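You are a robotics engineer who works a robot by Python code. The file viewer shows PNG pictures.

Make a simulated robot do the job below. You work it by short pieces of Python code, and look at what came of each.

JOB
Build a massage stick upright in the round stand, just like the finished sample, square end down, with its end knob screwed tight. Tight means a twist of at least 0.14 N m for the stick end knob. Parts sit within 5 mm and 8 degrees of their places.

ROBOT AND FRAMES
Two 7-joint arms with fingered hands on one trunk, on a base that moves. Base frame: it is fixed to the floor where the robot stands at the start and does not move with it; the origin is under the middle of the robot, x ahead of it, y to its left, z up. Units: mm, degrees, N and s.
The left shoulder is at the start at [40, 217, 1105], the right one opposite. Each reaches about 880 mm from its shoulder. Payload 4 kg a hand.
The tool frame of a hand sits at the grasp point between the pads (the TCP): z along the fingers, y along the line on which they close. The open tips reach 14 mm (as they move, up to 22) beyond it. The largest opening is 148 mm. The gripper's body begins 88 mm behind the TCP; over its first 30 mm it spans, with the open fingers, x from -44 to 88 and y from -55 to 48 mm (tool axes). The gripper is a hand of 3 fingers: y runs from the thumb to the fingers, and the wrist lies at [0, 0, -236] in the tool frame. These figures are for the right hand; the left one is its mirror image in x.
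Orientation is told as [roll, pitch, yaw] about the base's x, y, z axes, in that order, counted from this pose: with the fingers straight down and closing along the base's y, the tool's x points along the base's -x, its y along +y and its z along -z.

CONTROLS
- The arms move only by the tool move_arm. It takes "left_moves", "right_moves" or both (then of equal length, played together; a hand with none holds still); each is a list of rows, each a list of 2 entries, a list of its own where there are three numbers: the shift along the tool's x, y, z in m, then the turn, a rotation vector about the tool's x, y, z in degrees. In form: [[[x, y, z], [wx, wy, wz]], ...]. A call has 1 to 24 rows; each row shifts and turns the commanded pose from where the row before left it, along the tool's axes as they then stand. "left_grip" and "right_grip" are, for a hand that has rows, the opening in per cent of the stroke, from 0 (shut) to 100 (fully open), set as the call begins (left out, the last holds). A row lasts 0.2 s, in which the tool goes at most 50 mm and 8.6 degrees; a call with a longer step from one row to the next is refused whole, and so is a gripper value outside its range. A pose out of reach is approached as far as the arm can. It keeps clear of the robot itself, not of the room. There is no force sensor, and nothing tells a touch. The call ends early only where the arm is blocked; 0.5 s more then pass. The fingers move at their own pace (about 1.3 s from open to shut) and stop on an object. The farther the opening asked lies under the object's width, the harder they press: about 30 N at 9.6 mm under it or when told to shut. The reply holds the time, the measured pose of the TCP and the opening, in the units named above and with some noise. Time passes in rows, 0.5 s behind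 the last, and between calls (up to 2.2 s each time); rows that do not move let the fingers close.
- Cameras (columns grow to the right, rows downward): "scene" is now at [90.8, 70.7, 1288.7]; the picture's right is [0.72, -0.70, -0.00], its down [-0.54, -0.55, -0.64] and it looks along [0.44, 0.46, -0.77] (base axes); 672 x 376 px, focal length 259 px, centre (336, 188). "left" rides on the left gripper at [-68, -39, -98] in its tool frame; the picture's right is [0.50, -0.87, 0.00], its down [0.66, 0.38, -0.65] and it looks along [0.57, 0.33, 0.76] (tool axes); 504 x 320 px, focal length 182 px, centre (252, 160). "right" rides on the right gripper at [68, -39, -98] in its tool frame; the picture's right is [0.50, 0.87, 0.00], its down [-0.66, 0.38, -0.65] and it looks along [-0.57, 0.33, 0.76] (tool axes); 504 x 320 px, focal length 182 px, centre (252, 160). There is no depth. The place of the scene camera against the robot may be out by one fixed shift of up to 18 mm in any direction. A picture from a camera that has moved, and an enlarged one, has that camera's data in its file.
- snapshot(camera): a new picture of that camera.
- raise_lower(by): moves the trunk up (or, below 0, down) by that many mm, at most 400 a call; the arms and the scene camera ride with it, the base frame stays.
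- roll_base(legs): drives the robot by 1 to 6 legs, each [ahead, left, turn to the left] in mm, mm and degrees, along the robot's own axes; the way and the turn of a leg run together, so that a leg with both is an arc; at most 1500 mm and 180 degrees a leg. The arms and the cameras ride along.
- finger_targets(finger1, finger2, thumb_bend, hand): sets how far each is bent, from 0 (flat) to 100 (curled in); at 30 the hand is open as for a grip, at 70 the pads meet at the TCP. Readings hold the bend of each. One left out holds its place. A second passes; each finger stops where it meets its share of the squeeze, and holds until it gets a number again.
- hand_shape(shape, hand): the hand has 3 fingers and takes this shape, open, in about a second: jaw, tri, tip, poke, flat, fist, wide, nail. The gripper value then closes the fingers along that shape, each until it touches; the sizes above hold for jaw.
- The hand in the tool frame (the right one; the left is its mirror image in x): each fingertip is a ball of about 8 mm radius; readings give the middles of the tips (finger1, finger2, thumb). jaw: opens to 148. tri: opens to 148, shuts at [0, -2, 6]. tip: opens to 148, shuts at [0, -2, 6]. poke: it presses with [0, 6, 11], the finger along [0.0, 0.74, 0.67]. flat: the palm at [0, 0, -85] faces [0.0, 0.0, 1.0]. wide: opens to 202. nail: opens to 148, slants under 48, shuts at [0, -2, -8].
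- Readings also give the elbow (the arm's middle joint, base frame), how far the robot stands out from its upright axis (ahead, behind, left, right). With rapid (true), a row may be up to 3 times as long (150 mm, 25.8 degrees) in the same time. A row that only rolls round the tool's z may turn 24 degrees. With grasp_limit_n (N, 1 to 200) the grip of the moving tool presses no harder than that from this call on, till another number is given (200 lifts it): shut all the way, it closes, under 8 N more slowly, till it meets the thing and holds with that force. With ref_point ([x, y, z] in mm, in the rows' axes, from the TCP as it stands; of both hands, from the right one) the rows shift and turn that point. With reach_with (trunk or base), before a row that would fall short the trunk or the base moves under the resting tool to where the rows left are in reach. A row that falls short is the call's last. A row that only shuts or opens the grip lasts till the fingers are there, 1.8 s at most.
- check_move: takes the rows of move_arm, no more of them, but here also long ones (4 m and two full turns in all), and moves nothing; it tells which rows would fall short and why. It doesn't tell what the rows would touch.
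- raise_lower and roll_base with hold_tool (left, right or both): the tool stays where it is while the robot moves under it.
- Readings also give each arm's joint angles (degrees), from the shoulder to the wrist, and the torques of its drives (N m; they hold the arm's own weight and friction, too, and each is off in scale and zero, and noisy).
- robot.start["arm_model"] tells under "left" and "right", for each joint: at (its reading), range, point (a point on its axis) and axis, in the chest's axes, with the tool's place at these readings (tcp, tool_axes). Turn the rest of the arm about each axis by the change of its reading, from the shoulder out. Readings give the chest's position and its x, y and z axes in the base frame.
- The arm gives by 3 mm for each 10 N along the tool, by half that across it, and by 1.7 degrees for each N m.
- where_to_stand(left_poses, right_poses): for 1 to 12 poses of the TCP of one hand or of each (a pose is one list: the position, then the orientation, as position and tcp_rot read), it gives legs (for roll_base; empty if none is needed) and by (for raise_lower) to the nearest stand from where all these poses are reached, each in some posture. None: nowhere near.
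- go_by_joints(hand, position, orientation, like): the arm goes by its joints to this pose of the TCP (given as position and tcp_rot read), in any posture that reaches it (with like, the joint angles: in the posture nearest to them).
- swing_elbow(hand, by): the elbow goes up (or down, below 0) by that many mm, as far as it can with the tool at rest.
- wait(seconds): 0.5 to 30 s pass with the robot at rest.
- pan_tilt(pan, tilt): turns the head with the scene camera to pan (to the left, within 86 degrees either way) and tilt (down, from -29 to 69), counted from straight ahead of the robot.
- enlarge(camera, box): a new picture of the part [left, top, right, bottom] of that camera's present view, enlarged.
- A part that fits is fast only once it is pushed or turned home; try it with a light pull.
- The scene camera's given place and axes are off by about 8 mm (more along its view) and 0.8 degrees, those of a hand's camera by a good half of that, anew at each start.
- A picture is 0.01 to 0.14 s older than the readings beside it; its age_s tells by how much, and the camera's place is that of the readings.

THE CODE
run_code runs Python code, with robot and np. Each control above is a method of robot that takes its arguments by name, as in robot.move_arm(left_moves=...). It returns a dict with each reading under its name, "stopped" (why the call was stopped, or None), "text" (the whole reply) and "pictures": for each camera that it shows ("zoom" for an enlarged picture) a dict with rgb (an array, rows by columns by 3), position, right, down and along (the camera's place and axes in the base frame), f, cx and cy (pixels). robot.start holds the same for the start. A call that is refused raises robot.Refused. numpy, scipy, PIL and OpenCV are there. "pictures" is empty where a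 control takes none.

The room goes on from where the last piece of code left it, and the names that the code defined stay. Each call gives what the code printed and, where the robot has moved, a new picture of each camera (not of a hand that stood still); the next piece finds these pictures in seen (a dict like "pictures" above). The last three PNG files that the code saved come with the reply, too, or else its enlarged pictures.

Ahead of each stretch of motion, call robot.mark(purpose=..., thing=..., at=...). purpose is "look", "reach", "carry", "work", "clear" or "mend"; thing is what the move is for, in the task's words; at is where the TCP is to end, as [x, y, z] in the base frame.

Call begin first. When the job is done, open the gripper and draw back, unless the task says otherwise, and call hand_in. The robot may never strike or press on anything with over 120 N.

Request:
begin()

```text
The code runs in /workdir/runs/start0.
t: 0.0
left_position: [48.0, 504.7, 1119.4]
left_tcp_rot: [-0.1, 0.1, -0.1]
left_grip_width: 148.1
left_shape: jaw
left_bend: [30.0, 30.0, 30.0]
left_fingertips: [[-71.1, 40.9, 5.8], [70.9, 41.4, 6.2], [-0.3, -81.6, 5.9]]
left_joint angles: [125.4, 24.1, 44.5, 120.1, 8.6, 117.5, 71.0]
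left_joint torques: [6.9, -5.84, -4.76, -3.3, -0.02, 0.0, 0.01]
left_elbow: [291.7, 386.7, 1310.2]
right_position: [376.7, 64.3, 1074.7]
right_tcp_rot: [0.0, 0.1, 0.0]
right_grip_width: 148.0
right_shape: jaw
right_bend: [30.0, 30.0, 30.0]
right_fingertips: [[71.3, 41.6, 6.0], [-71.1, 41.0, 5.3], [-0.1, -82.2, 6.2]]
right_joint angles: [110.1, 3.1, -75.2, 95.5, -114.5, 129.2, 141.1]
right_joint torques: [19.74, 0.69, 6.1, -2.19, 0.11, 0.16, 0.02]
right_elbow: [379.8, -207.6, 1239.9]
trunk travel left (down, up): [-275.0, 231.0]
robot x, y, heading: [-2.8, 1.2, -0.0]
stands out: [461.0, 276.0, 561.0, 278.0]
chest position: [3.2, 1.2, 1103.2]
chest axes: [[1.0, 0.0, -0.0035], [0.0, 1.0, -0.0018], [0.0035, 0.0018, 1.0]]
head pan, tilt: [45.9, 50.1]
at 0 s; pictures: scene, right, left
```

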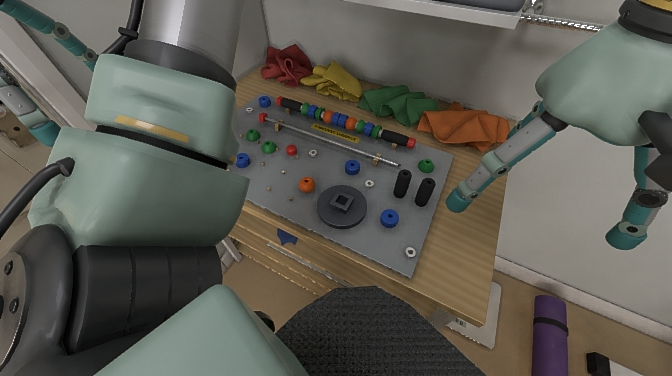

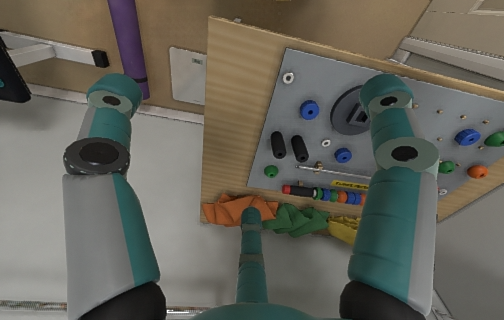

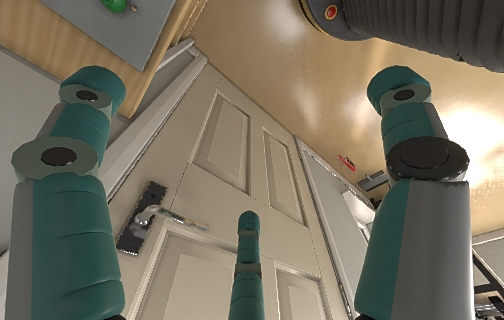

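```python
import json
s=robot.start
print(s.keys())
for k,v in s.items():
    if k not in('pictures','text'): print(k, v)
for c,p in s['pictures'].items():
    print(c,{k:(v if k!='rgb' else v.shape) for k,v in p.items()})
r=robot.enlarge(camera='scene',box=[225,80,455,210])
r=robot.enlarge(camera='scene',box=[225,130,455,280])
```

```text
dict_keys(['stopped', 'text', 't', 'left_position', 'left_tcp_rot', 'left_grip_width', 'left_shape', 'left_bend', 'left_fingertips', 'left_joint angles', 'left_joint torques', 'left_elbow', 'right_position', 'right_tcp_rot', 'right_grip_width', 'right_shape', 'right_bend', 'right_fingertips', 'right_joint angles', 'right_joint torques', 'right_elbow', 'trunk travel left (down, up)', 'robot x, y, heading', 'stands out', 'chest position', 'chest axes', 'head pan, tilt', 'pictures', 'arm_model'])
stopped None
t 0.0
left_position [48.0, 504.7, 1119.4]
left_tcp_rot [-0.1, 0.1, -0.1]
left_grip_width 148.1
left_shape jaw
left_bend [30.0, 30.0, 30.0]
left_fingertips [[-71.1, 40.9, 5.8], [70.9, 41.4, 6.2], [-0.3, -81.6, 5.9]]
left_joint angles [125.4, 24.1, 44.5, 120.1, 8.6, 117.5, 71.0]
left_joint torques [6.9, -5.84, -4.76, -3.3, -0.02, 0.0, 0.01]
left_elbow [291.7, 386.7, 1310.2]
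right_position [376.7, 64.3, 1074.7]
right_tcp_rot [0.0, 0.1, 0.0]
right_grip_width 148.0
right_shape jaw
right_bend [30.0, 30.0, 30.0]
right_fingertips [[71.3, 41.6, 6.0], [-71.1, 41.0, 5.3], [-0.1, -82.2, 6.2]]
right_joint angles [110.1, 3.1, -75.2, 95.5, -114.5, 129.2, 141.1]
right_joint torques [19.74, 0.69, 6.1, -2.19, 0.11, 0.16, 0.02]
right_elbow [379.8, -207.6, 1239.9]
trunk travel left (down, up) [-275.0, 231.0]
robot x, y, heading [-2.8, 1.2, -0.0]
stands out [461.0, 276.0, 561.0, 278.0]
chest position [3.2, 1.2, 1103.2]
chest axes [[1.0, 0.0, -0.0035], [0.0, 1.0, -0.0018], [0.0035, 0.0018, 1.0]]
head pan, tilt [45.9, 50.1]
arm_model {'left': {'at': [125.45, 24.1, 44.47, 120.14, 8.6, 117.46, 71.0], 'range': [[-66.0, 170.0], [-23.0, 147.0], [-147.0, 147.0], [2.0, 144.0], [-164.0, 164.0], [-164.0, 164.0], [-172.0, 172.0]], 'point': [[36.1, 144.4, 1.2], [36.1, 214.5, 1.3], [117.4, 259.2, 59.7], [287.5, 382.5, 208.4], [214.1, 433.7, 236.6], [37.8, 499.4, 253.7], [38.2, 499.5, 198.7]], 'axis': [[0.0, -1.0, -0.0018], [-0.5828, -0.0015, 0.8126], [-0.7418, -0.4073, -0.5328], [-0.1715, -0.6528, 0.7379], [0.9331, -0.3479, -0.0908], [0.2789, -0.82, 0.4997], [-0.0061, -0.0026, 1.0]], 'slides': [False, False, False, False, False, False, False], 'tcp': [39.3, 500.0, 18.0], 'tool_axes': [[-1.0, 0.0, -0.0061], [-0.0001, 1.0, 0.0026], [0.0061, 0.0026, -1.0]]}, 'right': {'at': [110.12, 3.1, -75.17, 95.5, -114.52, 129.18, 141.11], 'range': [[-66.0, 170.0], [-23.0, 147.0], [-147.0, 147.0], [2.0, 144.0], [-164.0, 164.0], [-164.0, 164.0], [-172.0, 172.0]], 'point': [[36.1, -148.4, 0.7], [36.1, -218.6, 0.6], [138.7, -224.6, 38.5], [376.9, -209.6, 135.0], [393.3, -122.6, 166.2], [368.8, 59.8, 208.8], [369.2, 60.0, 153.8]], 'axis': [[0.0, -1.0, -0.0018], [0.3473, 0.0017, -0.9378], [0.9364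, -0.0547, 0.3467], [-0.3487, -0.2573, 0.9012], [-0.1295, 0.9656, 0.2255], [-0.6707, 0.5454, -0.5026], [0.006, 0.0029, -1.0]], 'slides': [False, False, False, False, False, False, False], 'tcp': [370.2, 60.5, -26.9], 'tool_axes': [[-1.0, 0.0004, -0.006], [0.0004, 1.0, 0.0029], [0.006, 0.0029, -1.0]]}}
scene {'position': array([  90.8,   70.7, 1288.7]), 'right': array([ 0.7181, -0.6959, -0.0013]), 'down': array([-0.5358, -0.5517, -0.6392]), 'along': array([ 0.4441,  0.4597, -0.7691]), 'f': 258.6, 'cx': 336.0, 'cy': 188.0, 'age_s': 0.034, 'rgb': (376, 672, 3)}
right {'position': array([ 309.5,   27.2, 1171.8]), 'right': array([-4.997e-01,  8.661e-01, -1.000e-04]), 'down': array([0.6559, 0.3785, 0.6531]), 'along': array([ 0.5658,  0.3263, -0.7572]), 'f': 182.1, 'cx': 252.0, 'cy': 160.0, 'age_s': 0.044, 'rgb': (320, 504, 3)}
left {'position': array([ 115.6,  463.5, 1216.8]), 'right': array([-0.4997, -0.8662, -0.001 ]), 'down': array([-0.6555,  0.3774,  0.6541]), 'along': array([-0.5662,  0.3274, -0.7564]), 'f': 182.1, 'cx': 252.0, 'cy': 160.0, 'age_s': 0.03, 'rgb': (320, 504, 3)}
at 0 s; pictures: 002_zoom.png, 003_zoom.png
```

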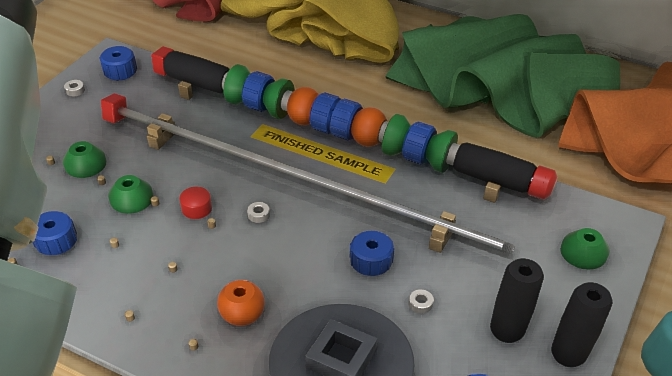

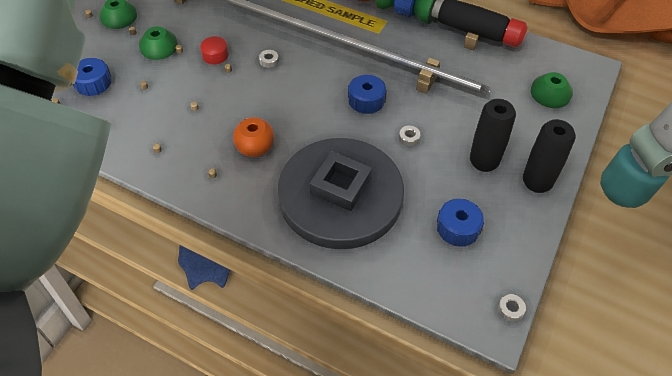

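```python
r=robot.enlarge(camera='scene',box=[270,85,350,135])
r=robot.enlarge(camera='scene',box=[340,108,420,158])
r=robot.enlarge(camera='right',box=[380,70,504,210])
```

```text
at 0 s; pictures: 004_zoom.png, 005_zoom.png, 006_zoom.png
```

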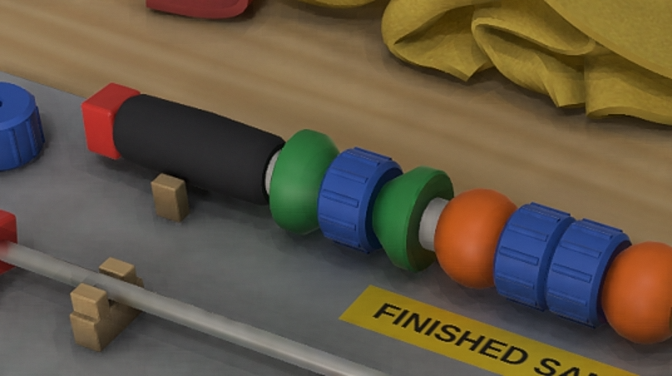

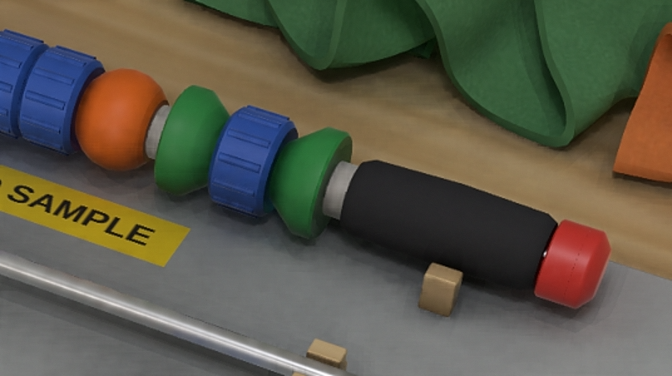

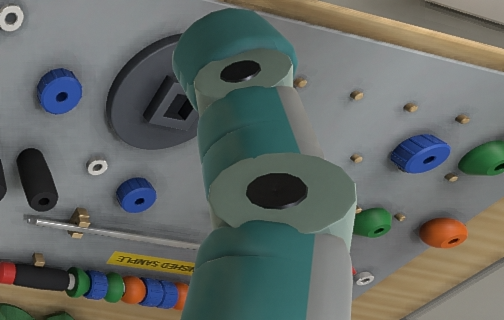

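```python
import numpy as np, cv2
from PIL import Image
from scipy.spatial.transform import Rotation as Rot
np.set_printoptions(precision=1,suppress=True,linewidth=160)
def ray(p,u,v):
    d=np.array(p['along'])+(u-p['cx'])/p['f']*np.array(p['right'])+(v-p['cy'])/p['f']*np.array(p['down'])
    return np.array(p['position'],float),d/np.linalg.norm(d)
def onz(p,u,v,z):
    o,d=ray(p,u,v); return o+d*(z-o[2])/d[2]
def proj(p,X):
    w=np.asarray(X,float)-p['position']
    a=w@p['along']
    return np.stack([p['cx']+p['f']*(w@p['right'])/a,p['cy']+p['f']*(w@p['down'])/a],-1)
def tri(obs):
    A=np.zeros((3,3));b=np.zeros(3)
    for p,u,v in obs:
        o,d=ray(p,u,v);M=np.eye(3)-np.outer(d,d);A+=M;b+=M@o
    X=np.linalg.solve(A,b)
    res=[np.linalg.norm(np.cross(X-ray(p,u,v)[0],ray(p,u,v)[1])) for p,u,v in obs]
    return X,np.round(res,1)
def zoom(cam,box):
    return robot.enlarge(camera=cam,box=[int(b) for b in box])['pictures']['zoom']
P0=robot.start['pictures']
z1=zoom('scene',[225,90,325,146])
z2=zoom('scene',[225,140,325,196])
z3=zoom('scene',[305,175,405,231])
for z in (z1,z2,z3): print({k:(v if k!='rgb' else v.shape) for k,v in z.items()})
S,Rr=P0['scene'],P0['right']
print(tri([(S,411,252),(Rr,289,77)]))
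print(tri([(S,390,216),(Rr,310,110)]))
print(tri([(S,369.5,183),(Rr,326,143)]))
print(tri([(S,426.5,162),(Rr,271,174)]))
print(tri([(S,413,277),(Rr,286,47)]))
```

```text
{'position': array([  90.8,   70.7, 1288.7]), 'right': array([ 0.7, -0.7, -0. ]), 'down': array([-0.5, -0.6, -0.6]), 'along': array([ 0.4,  0.5, -0.8]), 'f': 1736.4, 'cx': 745.6, 'cy': 658.0, 'age_s': 0.034, 'rgb': (376, 672, 3)}
{'position': array([  90.8,   70.7, 1288.7]), 'right': array([ 0.7, -0.7, -0. ]), 'down': array([-0.5, -0.6, -0.6]), 'along': array([ 0.4,  0.5, -0.8]), 'f': 1736.4, 'cx': 745.6, 'cy': 322.3, 'age_s': 0.034, 'rgb': (376, 672, 3)}
{'position': array([  90.8,   70.7, 1288.7]), 'right': array([ 0.7, -0.7, -0. ]), 'down': array([-0.5, -0.6, -0.6]), 'along': array([ 0.4,  0.5, -0.8]), 'f': 1736.4, 'cx': 208.4, 'cy': 87.3, 'age_s': 0.034, 'rgb': (376, 672, 3)}
(array([365.3, 138.2, 803.2]), array([4.4, 4.4]))
(array([395.3, 216.1, 814. ]), array([1.4, 1.4]))
(array([445.2, 317.2, 800.6]), array([1.5, 1.5]))
(array([596.3, 253.9, 812.6]), array([0.2, 0.2]))
(array([329.4, 105.7, 793.7]), array([4., 4.]))
at 0 s; pictures: 007_zoom.png, 008_zoom.png, 009_zoom.png
```

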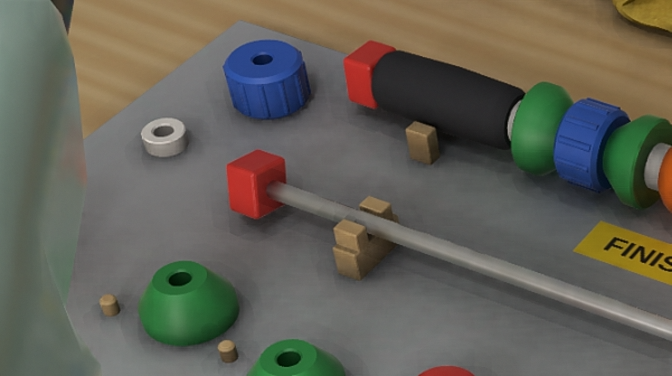

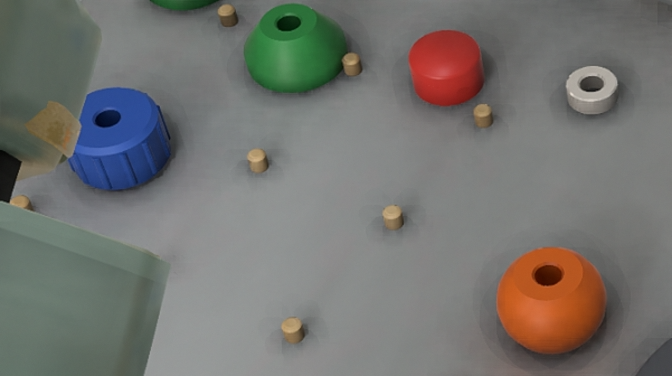

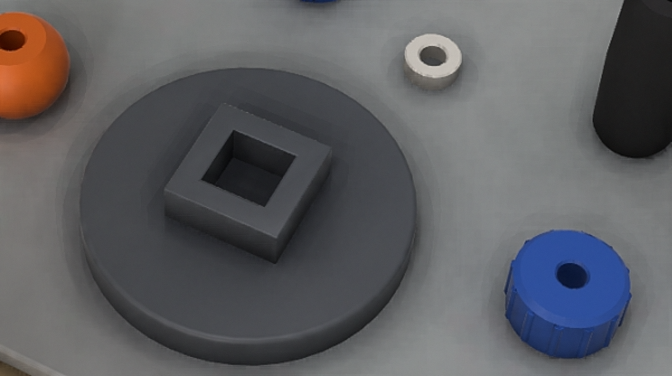

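```python
def topview(pics,x0,x1,y0,y1,z,sc=1.5):
    # image: up = +x, left = +y
    H=int((x1-x0)*sc);W=int((y1-y0)*sc)
    xs=x1-(np.arange(H)+.5)/sc; ys=y1-(np.arange(W)+.5)/sc
    X=np.stack(list(np.meshgrid(xs,ys,indexing='ij'))+[np.full((H,W),z)],-1)
    out=np.zeros((H,W,3),np.uint8)
    for p in pics:
        uv=proj(p,X).astype(np.float32)
        h,w=p['rgb'].shape[:2]
        fr=(X-p['position'])@p['along']>0
        m=fr&(uv[...,0]>=1)&(uv[...,0]<w-1)&(uv[...,1]>=1)&(uv[...,1]<h-1)
        im=cv2.remap(p['rgb'],uv[...,0]-.5,uv[...,1]-.5,cv2.INTER_LINEAR)
        out[m]=im[m]
    for x in range(int(np.ceil(x0/100))*100,x1,100):
        r=int((x1-x)*sc);cv2.line(out,(0,r),(12,r),(255,255,0),1);cv2.putText(out,str(x),(14,r+4),0,.4,(255,255,0),1)
    for y in range(int(np.ceil(y0/100))*100,y1,100):
        c=int((y1-y)*sc);cv2.line(out,(c,0),(c,12),(255,255,0),1);cv2.putText(out,str(y),(c-12,24),0,.4,(255,255,0),1)
    return out
tiles=[]
for l in (200,300,400):
    for t in (60,115,170,225):
        tiles.append(zoom('scene',[l,t,l+112,t+63]))
Image.fromarray(topview([S]+tiles,100,800,0,900,797,1.3)).save('top.png')
zl=zoom('left',[40,0,200,100]); Image.fromarray(zl['rgb']).save('zl.png')
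zr=zoom('right',[420,90,504,190]); Image.fromarray(zr['rgb']).save('zr.png')
```

```text
at 0 s; pictures: top.png, zl.png, zr.png
```

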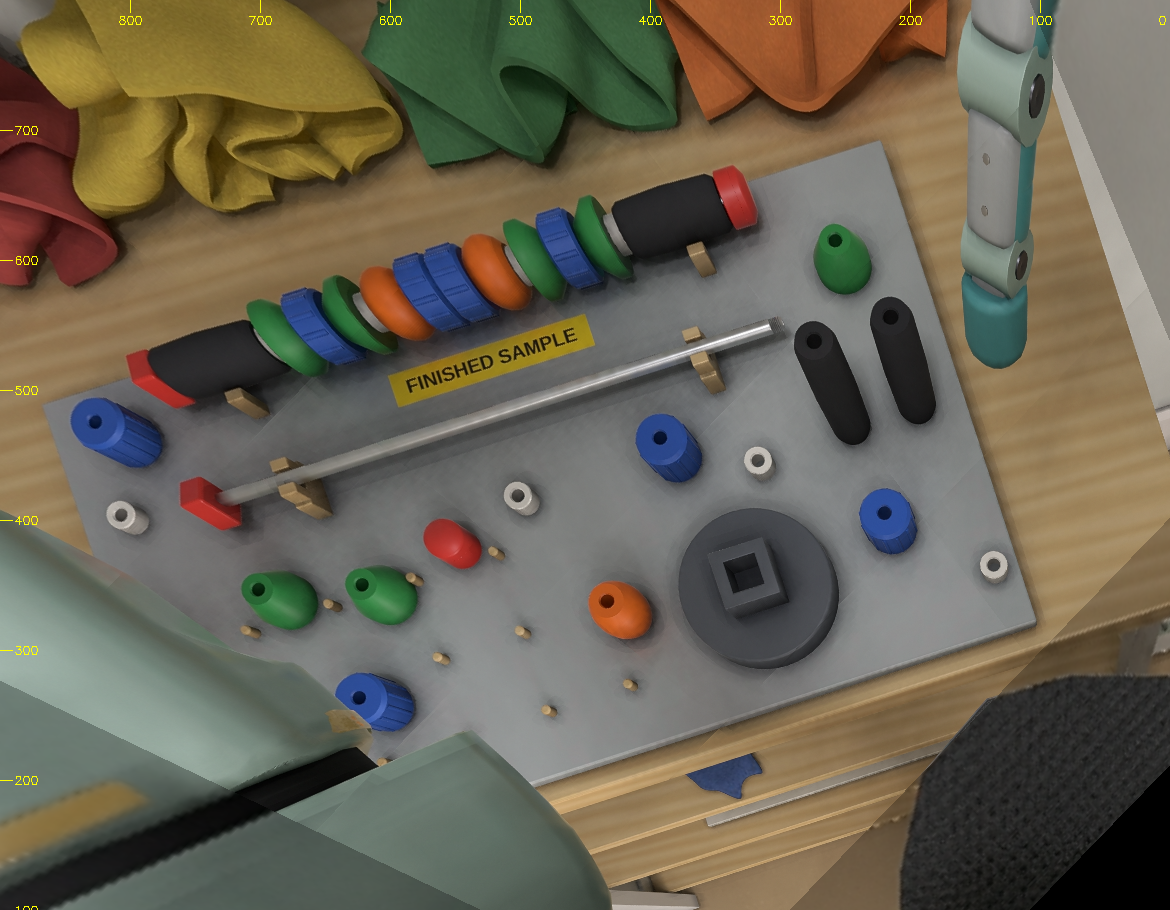

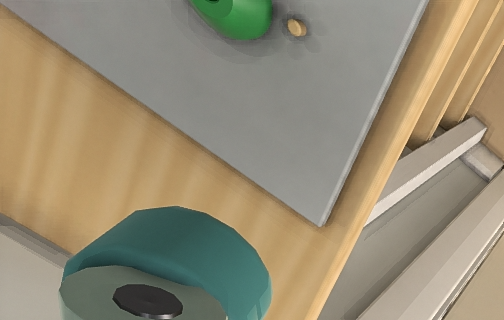

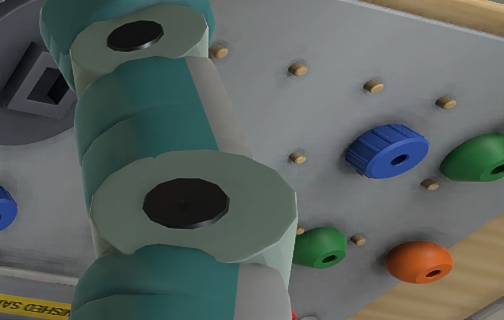

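```python
L=P0['left']
for uv in [(195,47),(207,60),(296,137),(340,175),(365,200)]:
    print('floor',uv,onz(L,*uv,0))
for uv in [(143,71),(175,0),(50,0)]:
    print('mat L',uv,onz(L,*uv,797))
print('zl',onz(zl,325,226,797),onz(zl,430,0,797),onz(zl,20,0,797),onz(zl,297,27,800),onz(zl,238,18,800))
print('table edge',onz(zl,318,320,792),onz(zl,470,10,792),onz(zl,0,215,792))
for uv in [(484,326),(509,170),(245,212),(400,288)]:
    print('table S',uv,onz(S,*uv,792))
for uv in [(209,17),(202,224),(504,88),(440,222),(504,185)]:
    print('table R',uv,onz(Rr,*uv,792))
Image.fromarray(topview([L,Rr],-900,900,-700,1300,0,0.45)).save('floor.png')
Image.fromarray(zoom('left',[252,0,504,160])['rgb']).save('zl.png')
Image.fromarray(zoom('scene',[200,180,520,376])['rgb']).save('zs.png')
```

```text
floor (195, 47) [112.4 845.    0. ]
floor (207, 60) [ 25.3 828.1   0. ]
floor (296, 137) [-760.3  565.6    0. ]
floor (340, 175) [-1375.8   359.5     0. ]
floor (365, 200) [-1908.5   211.1     0. ]
mat L (143, 71) [136.4 721.7 797. ]
mat L (175, 0) [185.3 577.7 797. ]
mat L (50, 0) [293.6 765.5 797. ]
zl [135.2 722.6 797. ] [184.  575.5 797. ] [296.8 770.9 797. ] [212.4 647.4 800. ] [231.3 672.5 800. ]
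table edge [ 93.  786.6 792. ] [170.5 560.4 792. ] [251.  912.1 792. ]
table S (484, 326) [345.3 -33.5 792. ]
table S (509, 170) [749.3  93.  792. ]
table S (245, 212) [175.8 462.7 792. ]
table S (400, 288) [293.4 106.9 792. ]
table R (209, 17) [360.  -25.3 792. ]
table R (202, 224) [981.5 186.7 792. ]
table R (504, 88) [165.5 541.5 792. ]
table R (440, 222) [503.5 985.2 792. ]
table R (504, 185) [289.2 924.2 792. ]
at 0 s; pictures: floor.png, zl.png, zs.png
```

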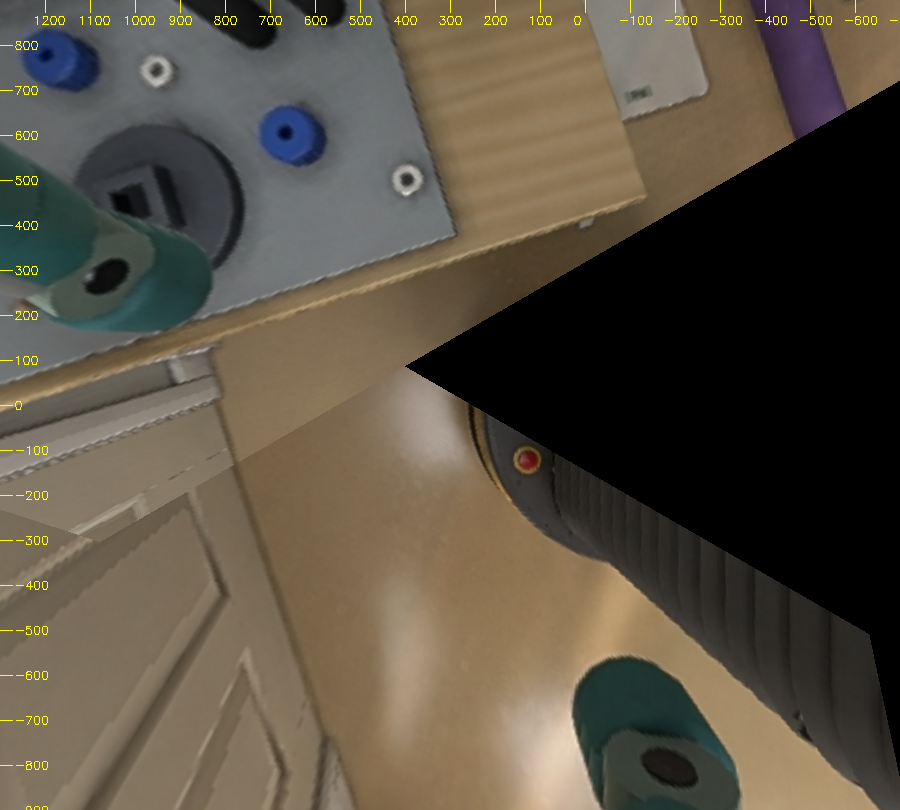

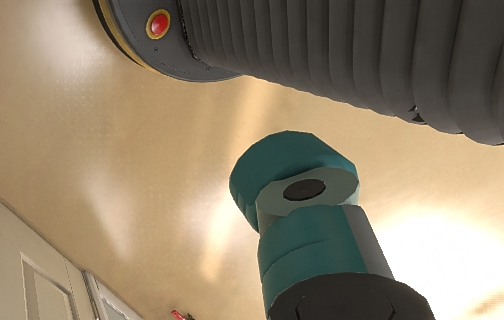

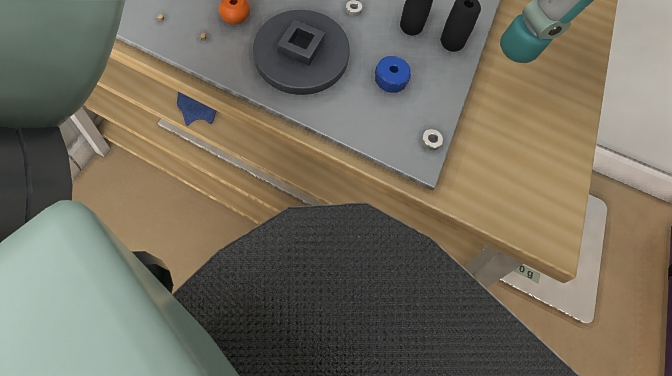

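```python
AM=robot.start['arm_model']
R0=np.diag([-1.,1,-1])
def rpy2R(r): return Rot.from_euler('xyz',r,degrees=True).as_matrix()@R0
def R2rpy(R): return Rot.from_matrix(R@R0).as_euler('xyz',degrees=True)
def rv(v): return Rot.from_rotvec(np.radians(v)).as_matrix()
def Rz(a): return rv([0,0,a])
def down(yaw): return Rz(yaw)@R0
def fk(h,q):
    m=AM[h];R=np.eye(3);t=np.zeros(3);pts=[];axs=[]
    for i in range(7):
        p=np.array(m['point'][i]);a=np.array(m['axis'][i]);a=a/np.linalg.norm(a)
        pts.append(R@p+t);axs.append(R@a)
        Ri=rv(a*(q[i]-m['at'][i]))
        t=R@(p-Ri@p)+t;R=R@Ri
    T=np.array(m['tool_axes']).T
    U,_,V=np.linalg.svd(T);T=U@V
    return R@np.array(m['tcp'])+t,R@T,np.array(pts),np.array(axs)
def jac(h,q):
    p,R,pts,axs=fk(h,q)
    return p,R,pts,np.vstack([np.cross(axs,p-pts).T/300.,axs.T])
def ik(h,q,p,R,it=60,push=0.0):
    q=np.array(q,float);rg=np.array(AM[h]['range'])
    for k in range(it):
        pc,Rc,pts,J=jac(h,q)
        e=np.r_[(p-pc)/300.,Rot.from_matrix(R@Rc.T).as_rotvec()]
        if np.linalg.norm(e)<1e-4: break
        dq=J.T@np.linalg.solve(J@J.T+1e-4*np.eye(6),e)
        dq*=min(1,0.2/np.abs(dq).max())
        q=np.clip(q+np.degrees(dq),rg[:,0],rg[:,1])
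    return q,np.linalg.norm(e)*300
def selfmotion(h,p,R,q0,n=120,step=4):
    # sample the elbow's circle from one solution
    out=[];rg=np.array(AM[h]['range'])
    q,e=ik(h,q0,p,R,200)
    if e>1: return out
    for sg in (1,-1):
        qq=q.copy();prev=None;seq=[]
        for k in range(n):
            _,_,pts,J=jac(h,qq);nv=np.linalg.svd(J)[2][-1]
            if prev is None: nv=nv*sg*np.sign(nv[2])
            elif nv@prev<0: nv=-nv
            prev=nv;qn=qq+nv*step
            if (qn<rg[:,0]).any() or (qn>rg[:,1]).any(): break
            qq,e=ik(h,qn,p,R,10)
            if e>1: break
            seq.append(qq.copy())
        out=(seq[::-1]+[q]) if sg==1 else out+seq
    return out
# robot-frame test: stand at ahead 363,left -50 ; chest z
def rel(a,b,z,ch=1270,ra=-363,rb=50): return np.array([a-ra-6,b-rb,z-ch])
qL=np.array(AM['left']['at']);qR=np.array(AM['right']['at'])
def show(h,p,R,q0):
    sm=selfmotion(h,p,R,q0)
    if not sm: print('  none');return
    for q in sm[::max(1,len(sm)//5)]+[sm[-1]]:
        print('  ',np.round(q),'elbow',np.round(fk(h,q)[2][3]))
for h,q0,yaws in(('left',qL,(-30,90)),('right',qR,(90,))):
    for y in yaws:
        print(h,'thread yaw',y);show(h,rel(0,0,1300),down(y),q0)
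print('left blue4');show('left',rel(257,418,810,1240),down(-30),qL)
print('left orange1');show('left',rel(13,104,815),down(-30),qL)
print('right spacer2');show('right',rel(95,-31,805),down(90),qR)
```

```text
left thread yaw -30
  none
left thread yaw 90
   [ 107.    0.  -60.   92. -142.  163.   29.] elbow [380. 191. 127.]
   [ 115.    4.  -70.   92. -116.  139.   44.] elbow [364. 210. 164.]
   [127.   6. -87.  92. -92. 117.  50.] elbow [327. 225. 224.]
   [ 142.    5. -107.   92.  -68.   98.   46.] elbow [269. 214. 284.]
   [ 156.   -3. -127.   92.  -43.   85.   32.] elbow [201. 174. 326.]
   [ 167.  -14. -145.   92.  -19.   82.   12.] elbow [139. 109. 337.]
   [ 168.  -15. -147.   92.  -17.   82.   10.] elbow [133. 101. 336.]
right thread yaw 90
   [ 107.   15.  -60.  104. -135.  163.   27.] elbow [ 374. -290.  123.]
   [ 114.   18.  -70.  104. -114.  141.   40.] elbow [ 355. -308.  158.]
   [126.  21. -86. 104. -94. 120.  46.] elbow [ 318. -321.  211.]
   [ 141.   20. -105.  104.  -75.  102.   43.] elbow [ 266. -314.  270.]
   [ 154.   13. -125.  104.  -55.   88.   34.] elbow [ 207. -280.  319.]
   [ 165.    3. -143.  104.  -35.   79.   19.] elbow [ 151. -220.  349.]
   [ 167.    0. -146.  104.  -30.   78.   14.] elbow [ 140. -204.  352.]
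left blue4
  none
left orange1
  none
right spacer2
   [  50.   21.  -74.   92. -162.  111.   29.] elbow [ 313. -323. -216.]
   [  60.   22.  -88.   92. -148.   98.   41.] elbow [ 338. -330. -175.]
   [  69.   22. -103.   92. -135.   84.   52.] elbow [ 362. -326. -129.]
   [  79.   18. -118.   92. -123.   70.   61.] elbow [ 382. -308.  -82.]
   [  87.   12. -133.   92. -110.   55.   68.] elbow [ 396. -276.  -37.]
   [  93.    6. -145.   92.  -98.   41.   72.] elbow [ 402. -238.   -4.]
at 0 s; pictures: none, as the robot has not moved
```

```python
qLn=np.array([100,10,-80,90,-110,120,45.]);qRn=qLn.copy()
def Rzy(z,y):
    z=np.array(z,float);z/=np.linalg.norm(z);y=np.array(y,float);y-=z*(y@z);y/=np.linalg.norm(y)
    return np.array([np.cross(y,z),y,z]).T
print('left blue4');show('left',rel(257,418,810,1240),down(90),qLn)
print('left orange1');show('left',rel(13,104,815),down(90),qLn)
print('left green4');show('left',rel(3,380,815),down(90),qLn)
print('left rod');show('left',rel(180,190,825),down(90),qLn)
print('left rod stand');show('left',rel(0,0,1030),Rzy([0,-1,0],[-1,0,0]),qLn)
print('left rod stand fwd');show('left',rel(0,0,1030),Rzy([1,0,0],[0,-1,0]),qLn)
print('left handover');show('left',rel(60,50,1380),Rzy([0,-1,0],[-1,0,0]),qLn)
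print('right handover');show('right',rel(60,50,1380),Rzy([0,1,0],[1,0,0]),qLn)
print('right handover2');show('right',rel(60,50,1380),Rzy([0,1,0],[-.5,0,.866]),qLn)
print('right handover3');show('right',rel(60,50,1380),Rzy([0,1,0],[-.5,0,-.866]),qLn)
```

```text
left blue4
   [  59.   26.  -45.   37. -162.  103.  -30.] elbow [ 338.  355. -151.]
   [  64.   29.  -66.   37. -141.   95.  -23.] elbow [ 342.  367. -131.]
   [  70.   30.  -87.   37. -120.   86.  -18.] elbow [ 348.  372. -108.]
   [  76.   29. -108.   37.  -99.   77.  -15.] elbow [357. 369. -86.]
   [  81.   27. -129.   37.  -77.   70.  -15.] elbow [366. 359. -66.]
   [  85.   23. -147.   37.  -57.   64.  -18.] elbow [374. 345. -53.]
left orange1
   [  51.   22.  -83.  108. -164.  113.   46.] elbow [ 311.  327. -214.]
   [  60.   23.  -94.  108. -153.  102.   57.] elbow [ 336.  328. -176.]
   [  69.   21. -106.  108. -143.   89.   67.] elbow [ 360.  320. -134.]
   [  77.   18. -118.  108. -135.   76.   77.] elbow [380. 301. -89.]
   [  85.   13. -130.  108. -127.   63.   87.] elbow [395. 271. -45.]
   [  92.    5. -141.  108. -120.   48.   97.] elbow [402. 230.  -5.]
   [  96.    1. -146.  108. -117.   41.  102.] elbow [402. 206.  13.]
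left green4
   [  19.   53.  -38.  114. -164.  112.    5.] elbow [ 135.  496. -211.]
   [  31.   59.  -57.  114. -153.   99.   18.] elbow [ 159.  516. -167.]
   [  47.   62.  -79.  114. -145.   87.   28.] elbow [ 183.  525. -126.]
   [  64.   63. -101.  114. -138.   76.   37.] elbow [208. 525. -89.]
   [  80.   59. -123.  114. -132.   65.   46.] elbow [238. 516. -50.]
   [  93.   52. -144.  114. -127.   50.   58.] elbow [275. 492.  -9.]
   [  94.   51. -146.  114. -127.   48.   59.] elbow [280. 488.  -3.]
left rod
   [  52.   21.  -62.   75. -163.  112.    8.] elbow [ 323.  320. -201.]
   [  60.   23.  -77.   75. -148.  101.   19.] elbow [ 340.  333. -165.]
   [  68.   24.  -93.   75. -132.   88.   28.] elbow [ 357.  337. -126.]
   [  77.   23. -109.   75. -117.   76.   35.] elbow [373. 329. -85.]
   [  85.   19. -125.   75. -102.   62.   39.] elbow [387. 310. -46.]
   [  91.   13. -140.   75.  -84.   50.   40.] elbow [397. 279. -12.]
   [  94.   10. -146.   75.  -76.   45.   39.] elbow [399. 264.  -0.]
left rod stand
   [   8.  -21.   15.  115. -162.  145.  -31.] elbow [ 112.   90. -335.]
   [   6.    3.   -9.  115. -120.   97.    2.] elbow [ 108.  231. -358.]
   [ 21.  32. -44. 115. -82.  47.  11.] elbow [ 172.  389. -291.]
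   [ 45.  42. -79. 115. -31.  23. -19.] elbow [ 245.  439. -200.]
   [  62.   42. -103.  115.   23.   23.  -70.] elbow [ 291.  438. -139.]
   [  87.   30. -140.  115.   59.   51. -113.] elbow [361. 379. -38.]
   [  90.   26. -146.  115.   61.   59. -117.] elbow [373. 358. -21.]
left rod stand fwd
  none
left handover
   [  62.  -17.   20.  116. -162.  154.   19.] elbow [ 362.  121. -139.]
   [  58.    5.   -1.  116. -119.  105.   52.] elbow [ 362.  248. -164.]
   [ 68.  36. -35. 116. -79.  55.  59.] elbow [331. 414. -87.]
   [ 94.  49. -74. 116. -31.  30.  30.] elbow [294. 473.  29.]
   [ 118.   49. -107.  116.   18.   31.  -16.] elbow [269. 472. 119.]
   [ 143.   35. -146.  116.   50.   56.  -57.] elbow [239. 412. 234.]
right handover
   [ 114.   49. -102.  116.   11.   28.  172.] elbow [ 276. -477.  103.]
   [ 119.   48. -108.  116.   20.   30.  162.] elbow [ 270. -473.  121.]
   [ 124.   47. -116.  116.   29.   33.  153.] elbow [ 265. -468.  142.]
   [ 130.   45. -123.  116.   37.   38.  144.] elbow [ 258. -459.  165.]
   [ 135.   42. -132.  116.   43.   43.  135.] elbow [ 252. -446.  190.]
   [ 140.   38. -140.  116.   48.   50.  127.] elbow [ 245. -428.  217.]
   [ 144.   34. -146.  116.   51.   57.  122.] elbow [ 240. -410.  237.]
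right handover2
   [  62.  -17.   20.  116. -164.  155.   78.] elbow [ 361. -120. -138.]
   [  58.    4.   -0.  116. -120.  106.  111.] elbow [ 363. -244. -164.]
   [ 68.  34. -34. 116. -81.  56. 120.] elbow [ 334. -411.  -91.]
   [ 94.  49. -73. 116. -33.  30.  92.] elbow [ 297. -474.   27.]
   [ 117.   49. -106.  116.   17.   30.   46.] elbow [ 272. -475.  115.]
   [ 143.   35. -146.  116.   51.   56.    3.] elbow [ 240. -413.  235.]
   [ 143.   35. -146.  116.   51.   56.    3.] elbow [ 240. -413.  235.]
right handover3
   [  62.  -17.   20.  116. -163.  154.  -41.] elbow [ 361. -121. -139.]
   [  58.    5.   -1.  116. -119.  105.   -8.] elbow [ 362. -249. -164.]
   [ 69.  35. -35. 116. -80.  55.  -0.] elbow [ 333. -415.  -88.]
   [ 94.  49. -74. 117. -32.  30. -29.] elbow [ 297. -475.   29.]
   [ 118.   49. -107.  117.   18.   30.  -76.] elbow [ 271. -474.  117.]
   [ 144.   34. -147.  116.   51.   57. -118.] elbow [ 240. -409.  238.]
   [ 144.   34. -147.  116.   51.   57. -118.] elbow [ 240. -409.  238.]
at 0 s; pictures: none, as the robot has not moved
```

```python
robot.mark(purpose='reach',thing='massage stick rod',at=[20,670,1249])
r=robot.raise_lower(by=130);print(r['stopped'])
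r=robot.roll_base(legs=[[25,160,7]]);print(r['stopped'])
r=robot.pan_tilt(pan=22,tilt=49);print(r['text'])
```

```text
None
None
t: 6.0
left_position: [-1.2, 666.4, 1249.3]
left_tcp_rot: [0.0, 0.1, 7.1]
left_grip_width: 148.1
left_shape: jaw
left_bend: [30.0, 30.0, 30.0]
left_fingertips: [[-71.1, 40.9, 5.8], [70.9, 41.4, 6.2], [-0.3, -81.6, 5.9]]
left_joint angles: [125.4, 24.1, 44.4, 120.3, 8.5, 117.4, 70.9]
left_joint torques: [7.0, -5.89, -4.85, -3.19, -0.07, 0.01, 0.0]
left_elbow: [259.3, 578.4, 1437.9]
right_position: [381.9, 271.3, 1203.5]
right_tcp_rot: [-0.1, 0.1, 7.3]
right_grip_width: 148.0
right_shape: jaw
right_bend: [30.0, 30.0, 30.0]
right_fingertips: [[71.3, 41.6, 6.0], [-71.1, 41.0, 5.3], [-0.1, -82.2, 6.2]]
right_joint angles: [110.1, 3.0, -75.1, 95.5, -114.6, 129.4, 141.1]
right_joint torques: [19.86, 1.46, 5.89, -1.85, 0.09, 0.13, 0.05]
right_elbow: [420.8, 1.3, 1367.8]
trunk travel left (down, up): [-405.0, 101.0]
robot x, y, heading: [13.4, 159.3, 7.5]
stands out: [460.0, 276.0, 561.0, 278.0]
chest position: [20.0, 162.2, 1233.3]
chest axes: [[0.9922, 0.1249, -0.0036], [-0.1249, 0.9922, -0.0018], [0.0033, 0.0022, 1.0]]
head pan, tilt: [21.9, 49.1]
at 6 s; pictures: scene, right, left
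```

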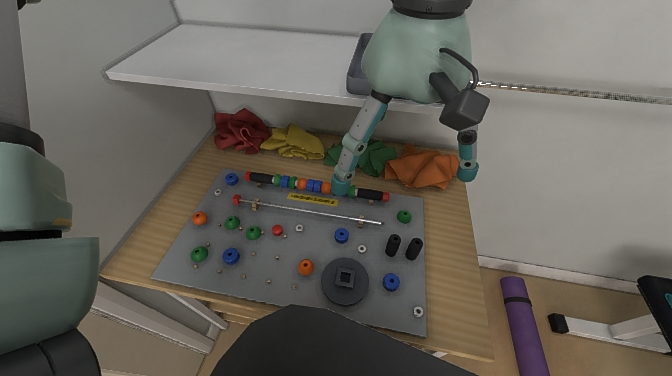

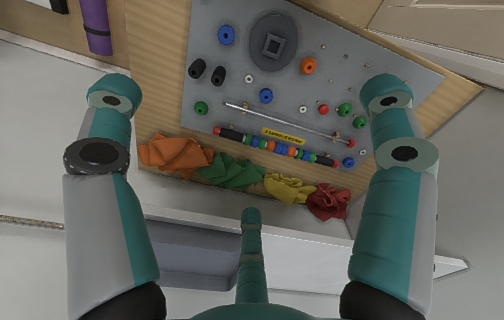

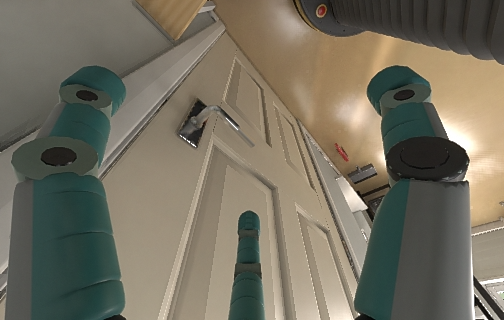

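```python
import time
P1=dict(seen)
t0=time.time()
for i in range(5):
    r=robot.snapshot(camera='right');p=r['pictures']['right']
    print(r.get('t'),r.get('right_position'),r.get('right_tcp_rot'),p['position'],np.round(p['along']*1000,1),np.round(p['right']*1000,1))
print(r.keys(),r['text'],time.time()-t0)
for i in range(3):
    p=robot.snapshot(camera='scene')['pictures']['scene'];print(p['position'],np.round(p['along']*1000,1))
print('shelf corner',tri([(P1['scene'],106,73),(P1['right'],470,265)]))
print('handle',tri([(P0['left'],208,227),(P1['left'],251,144)]),tri([(P0['left'],155,209),(P1['left'],216,109)]))
print(robot.check_move(left_moves=[[[0,0,0.1],[0,0,0]]])['text'])
```

```text
None None None [ 318.7  224.1 1300.8] [ 519.3  392.9 -758.9] [-603.   797.7    0.5]
None None None [ 318.7  224.1 1300.8] [ 519.3  392.9 -758.9] [-603.   797.7    0.5]
None None None [ 318.7  224.1 1300.8] [ 519.3  392.9 -758.9] [-603.   797.7    0.5]
None None None [ 318.7  224.1 1300.8] [ 519.3  392.9 -758.9] [-603.   797.7    0.5]
None None None [ 318.7  224.1 1300.8] [ 519.3  392.9 -758.9] [-603.   797.7    0.5]
dict_keys(['stopped', 'text', 'taken', 'pictures']) taken 1.651883602142334
[ 124.   212.2 1419.9] [ 569.7  316.8 -758.3]
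[ 124.   212.2 1419.9] [ 569.7  316.8 -758.3]
[ 124.   212.2 1419.9] [ 569.7  316.8 -758.3]
shelf corner (array([ 391.6,  998.6, 1121.8]), array([5.5, 5.5]))
handle (array([-148.4,  725.7, 1016.8]), array([1.9, 1.9])) (array([ -39.2,  751.7, 1029.1]), array([0.6, 0.6]))
every row is in reach
left fingertips at the last pose, as now bent (base frame): [[64.0, 713.0, 1144.0], [-77.0, 695.0, 1144.0], [9.0, 582.0, 1144.0]]
at 6 s; pictures: scene
```

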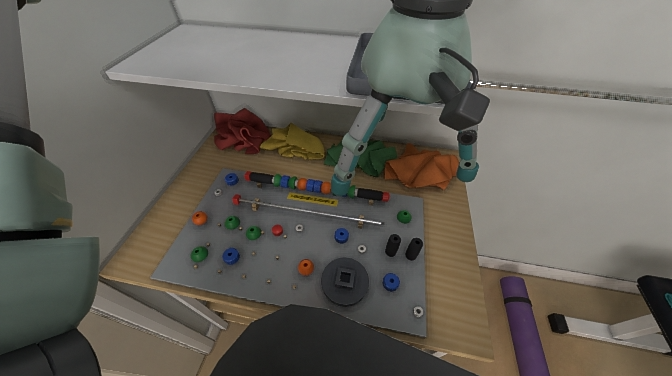

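```python
SZ={'scene':(672,376),'left':(504,320),'right':(504,320)}
def mosaic(cam,box,K=6):
    base=robot.snapshot(camera=cam)['pictures'][cam]
    W,H=SZ[cam];tw,th=W//K,H//K
    l,t,r_,b=[int(x) for x in box];l=max(l,0);t=max(t,0);r_=min(r_,W);b=min(b,H)
    out=np.zeros(((b-t)*K,(r_-l)*K,3),np.uint8)
    V=dict(position=base['position'],right=base['right'],down=base['down'],along=base['along'],f=base['f']*K,cx=(base['cx']-l)*K,cy=(base['cy']-t)*K,cam=cam)
    nx=max(1,int(np.ceil((r_-l)/(tw-2))));ny=max(1,int(np.ceil((b-t)/(th-2))))
    for i in range(nx):
        for j in range(ny):
            x0=int(np.clip(l-1+i*(tw-2),0,W-tw));y0=int(np.clip(t-1+j*(th-2),0,H-th))
            z=zoom(cam,[x0,y0,x0+tw,y0+th])
            s=V['f']/z['f']
            M=np.array([[s,0,V['cx']-.5-s*(z['cx']-.5)],[0,s,V['cy']-.5-s*(z['cy']-.5)]])
            w=cv2.warpAffine(z['rgb'],M,(out.shape[1],out.shape[0]),flags=cv2.INTER_LINEAR,borderMode=cv2.BORDER_REPLICATE)
            m=cv2.warpAffine(np.full(z['rgb'].shape[:2],255,np.uint8),M,(out.shape[1],out.shape[0]),flags=cv2.INTER_NEAREST)>0
            out[m]=w[m]
    V['rgb']=out
    return V
def save(im,n): Image.fromarray(im['rgb'] if isinstance(im,dict) else im).save(n)
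t0=time.time()
MS1=mosaic('scene',[145,160,440,340]);MR1=mosaic('right',[180,0,400,180])
print(time.time()-t0)
save(MS1,'ms1.png');save(MR1,'mr1.png')
print(repr(P1['scene']['f']),repr(P1['right']['f']),P1['right']['position'].tolist(),P1['right']['along'].tolist())
```

```text
11.254143714904785
258.6 182.1 [318.7, 224.1, 1300.8] [0.5193, 0.3929, -0.7589]
at 6 s; pictures: ms1.png, mr1.png
```

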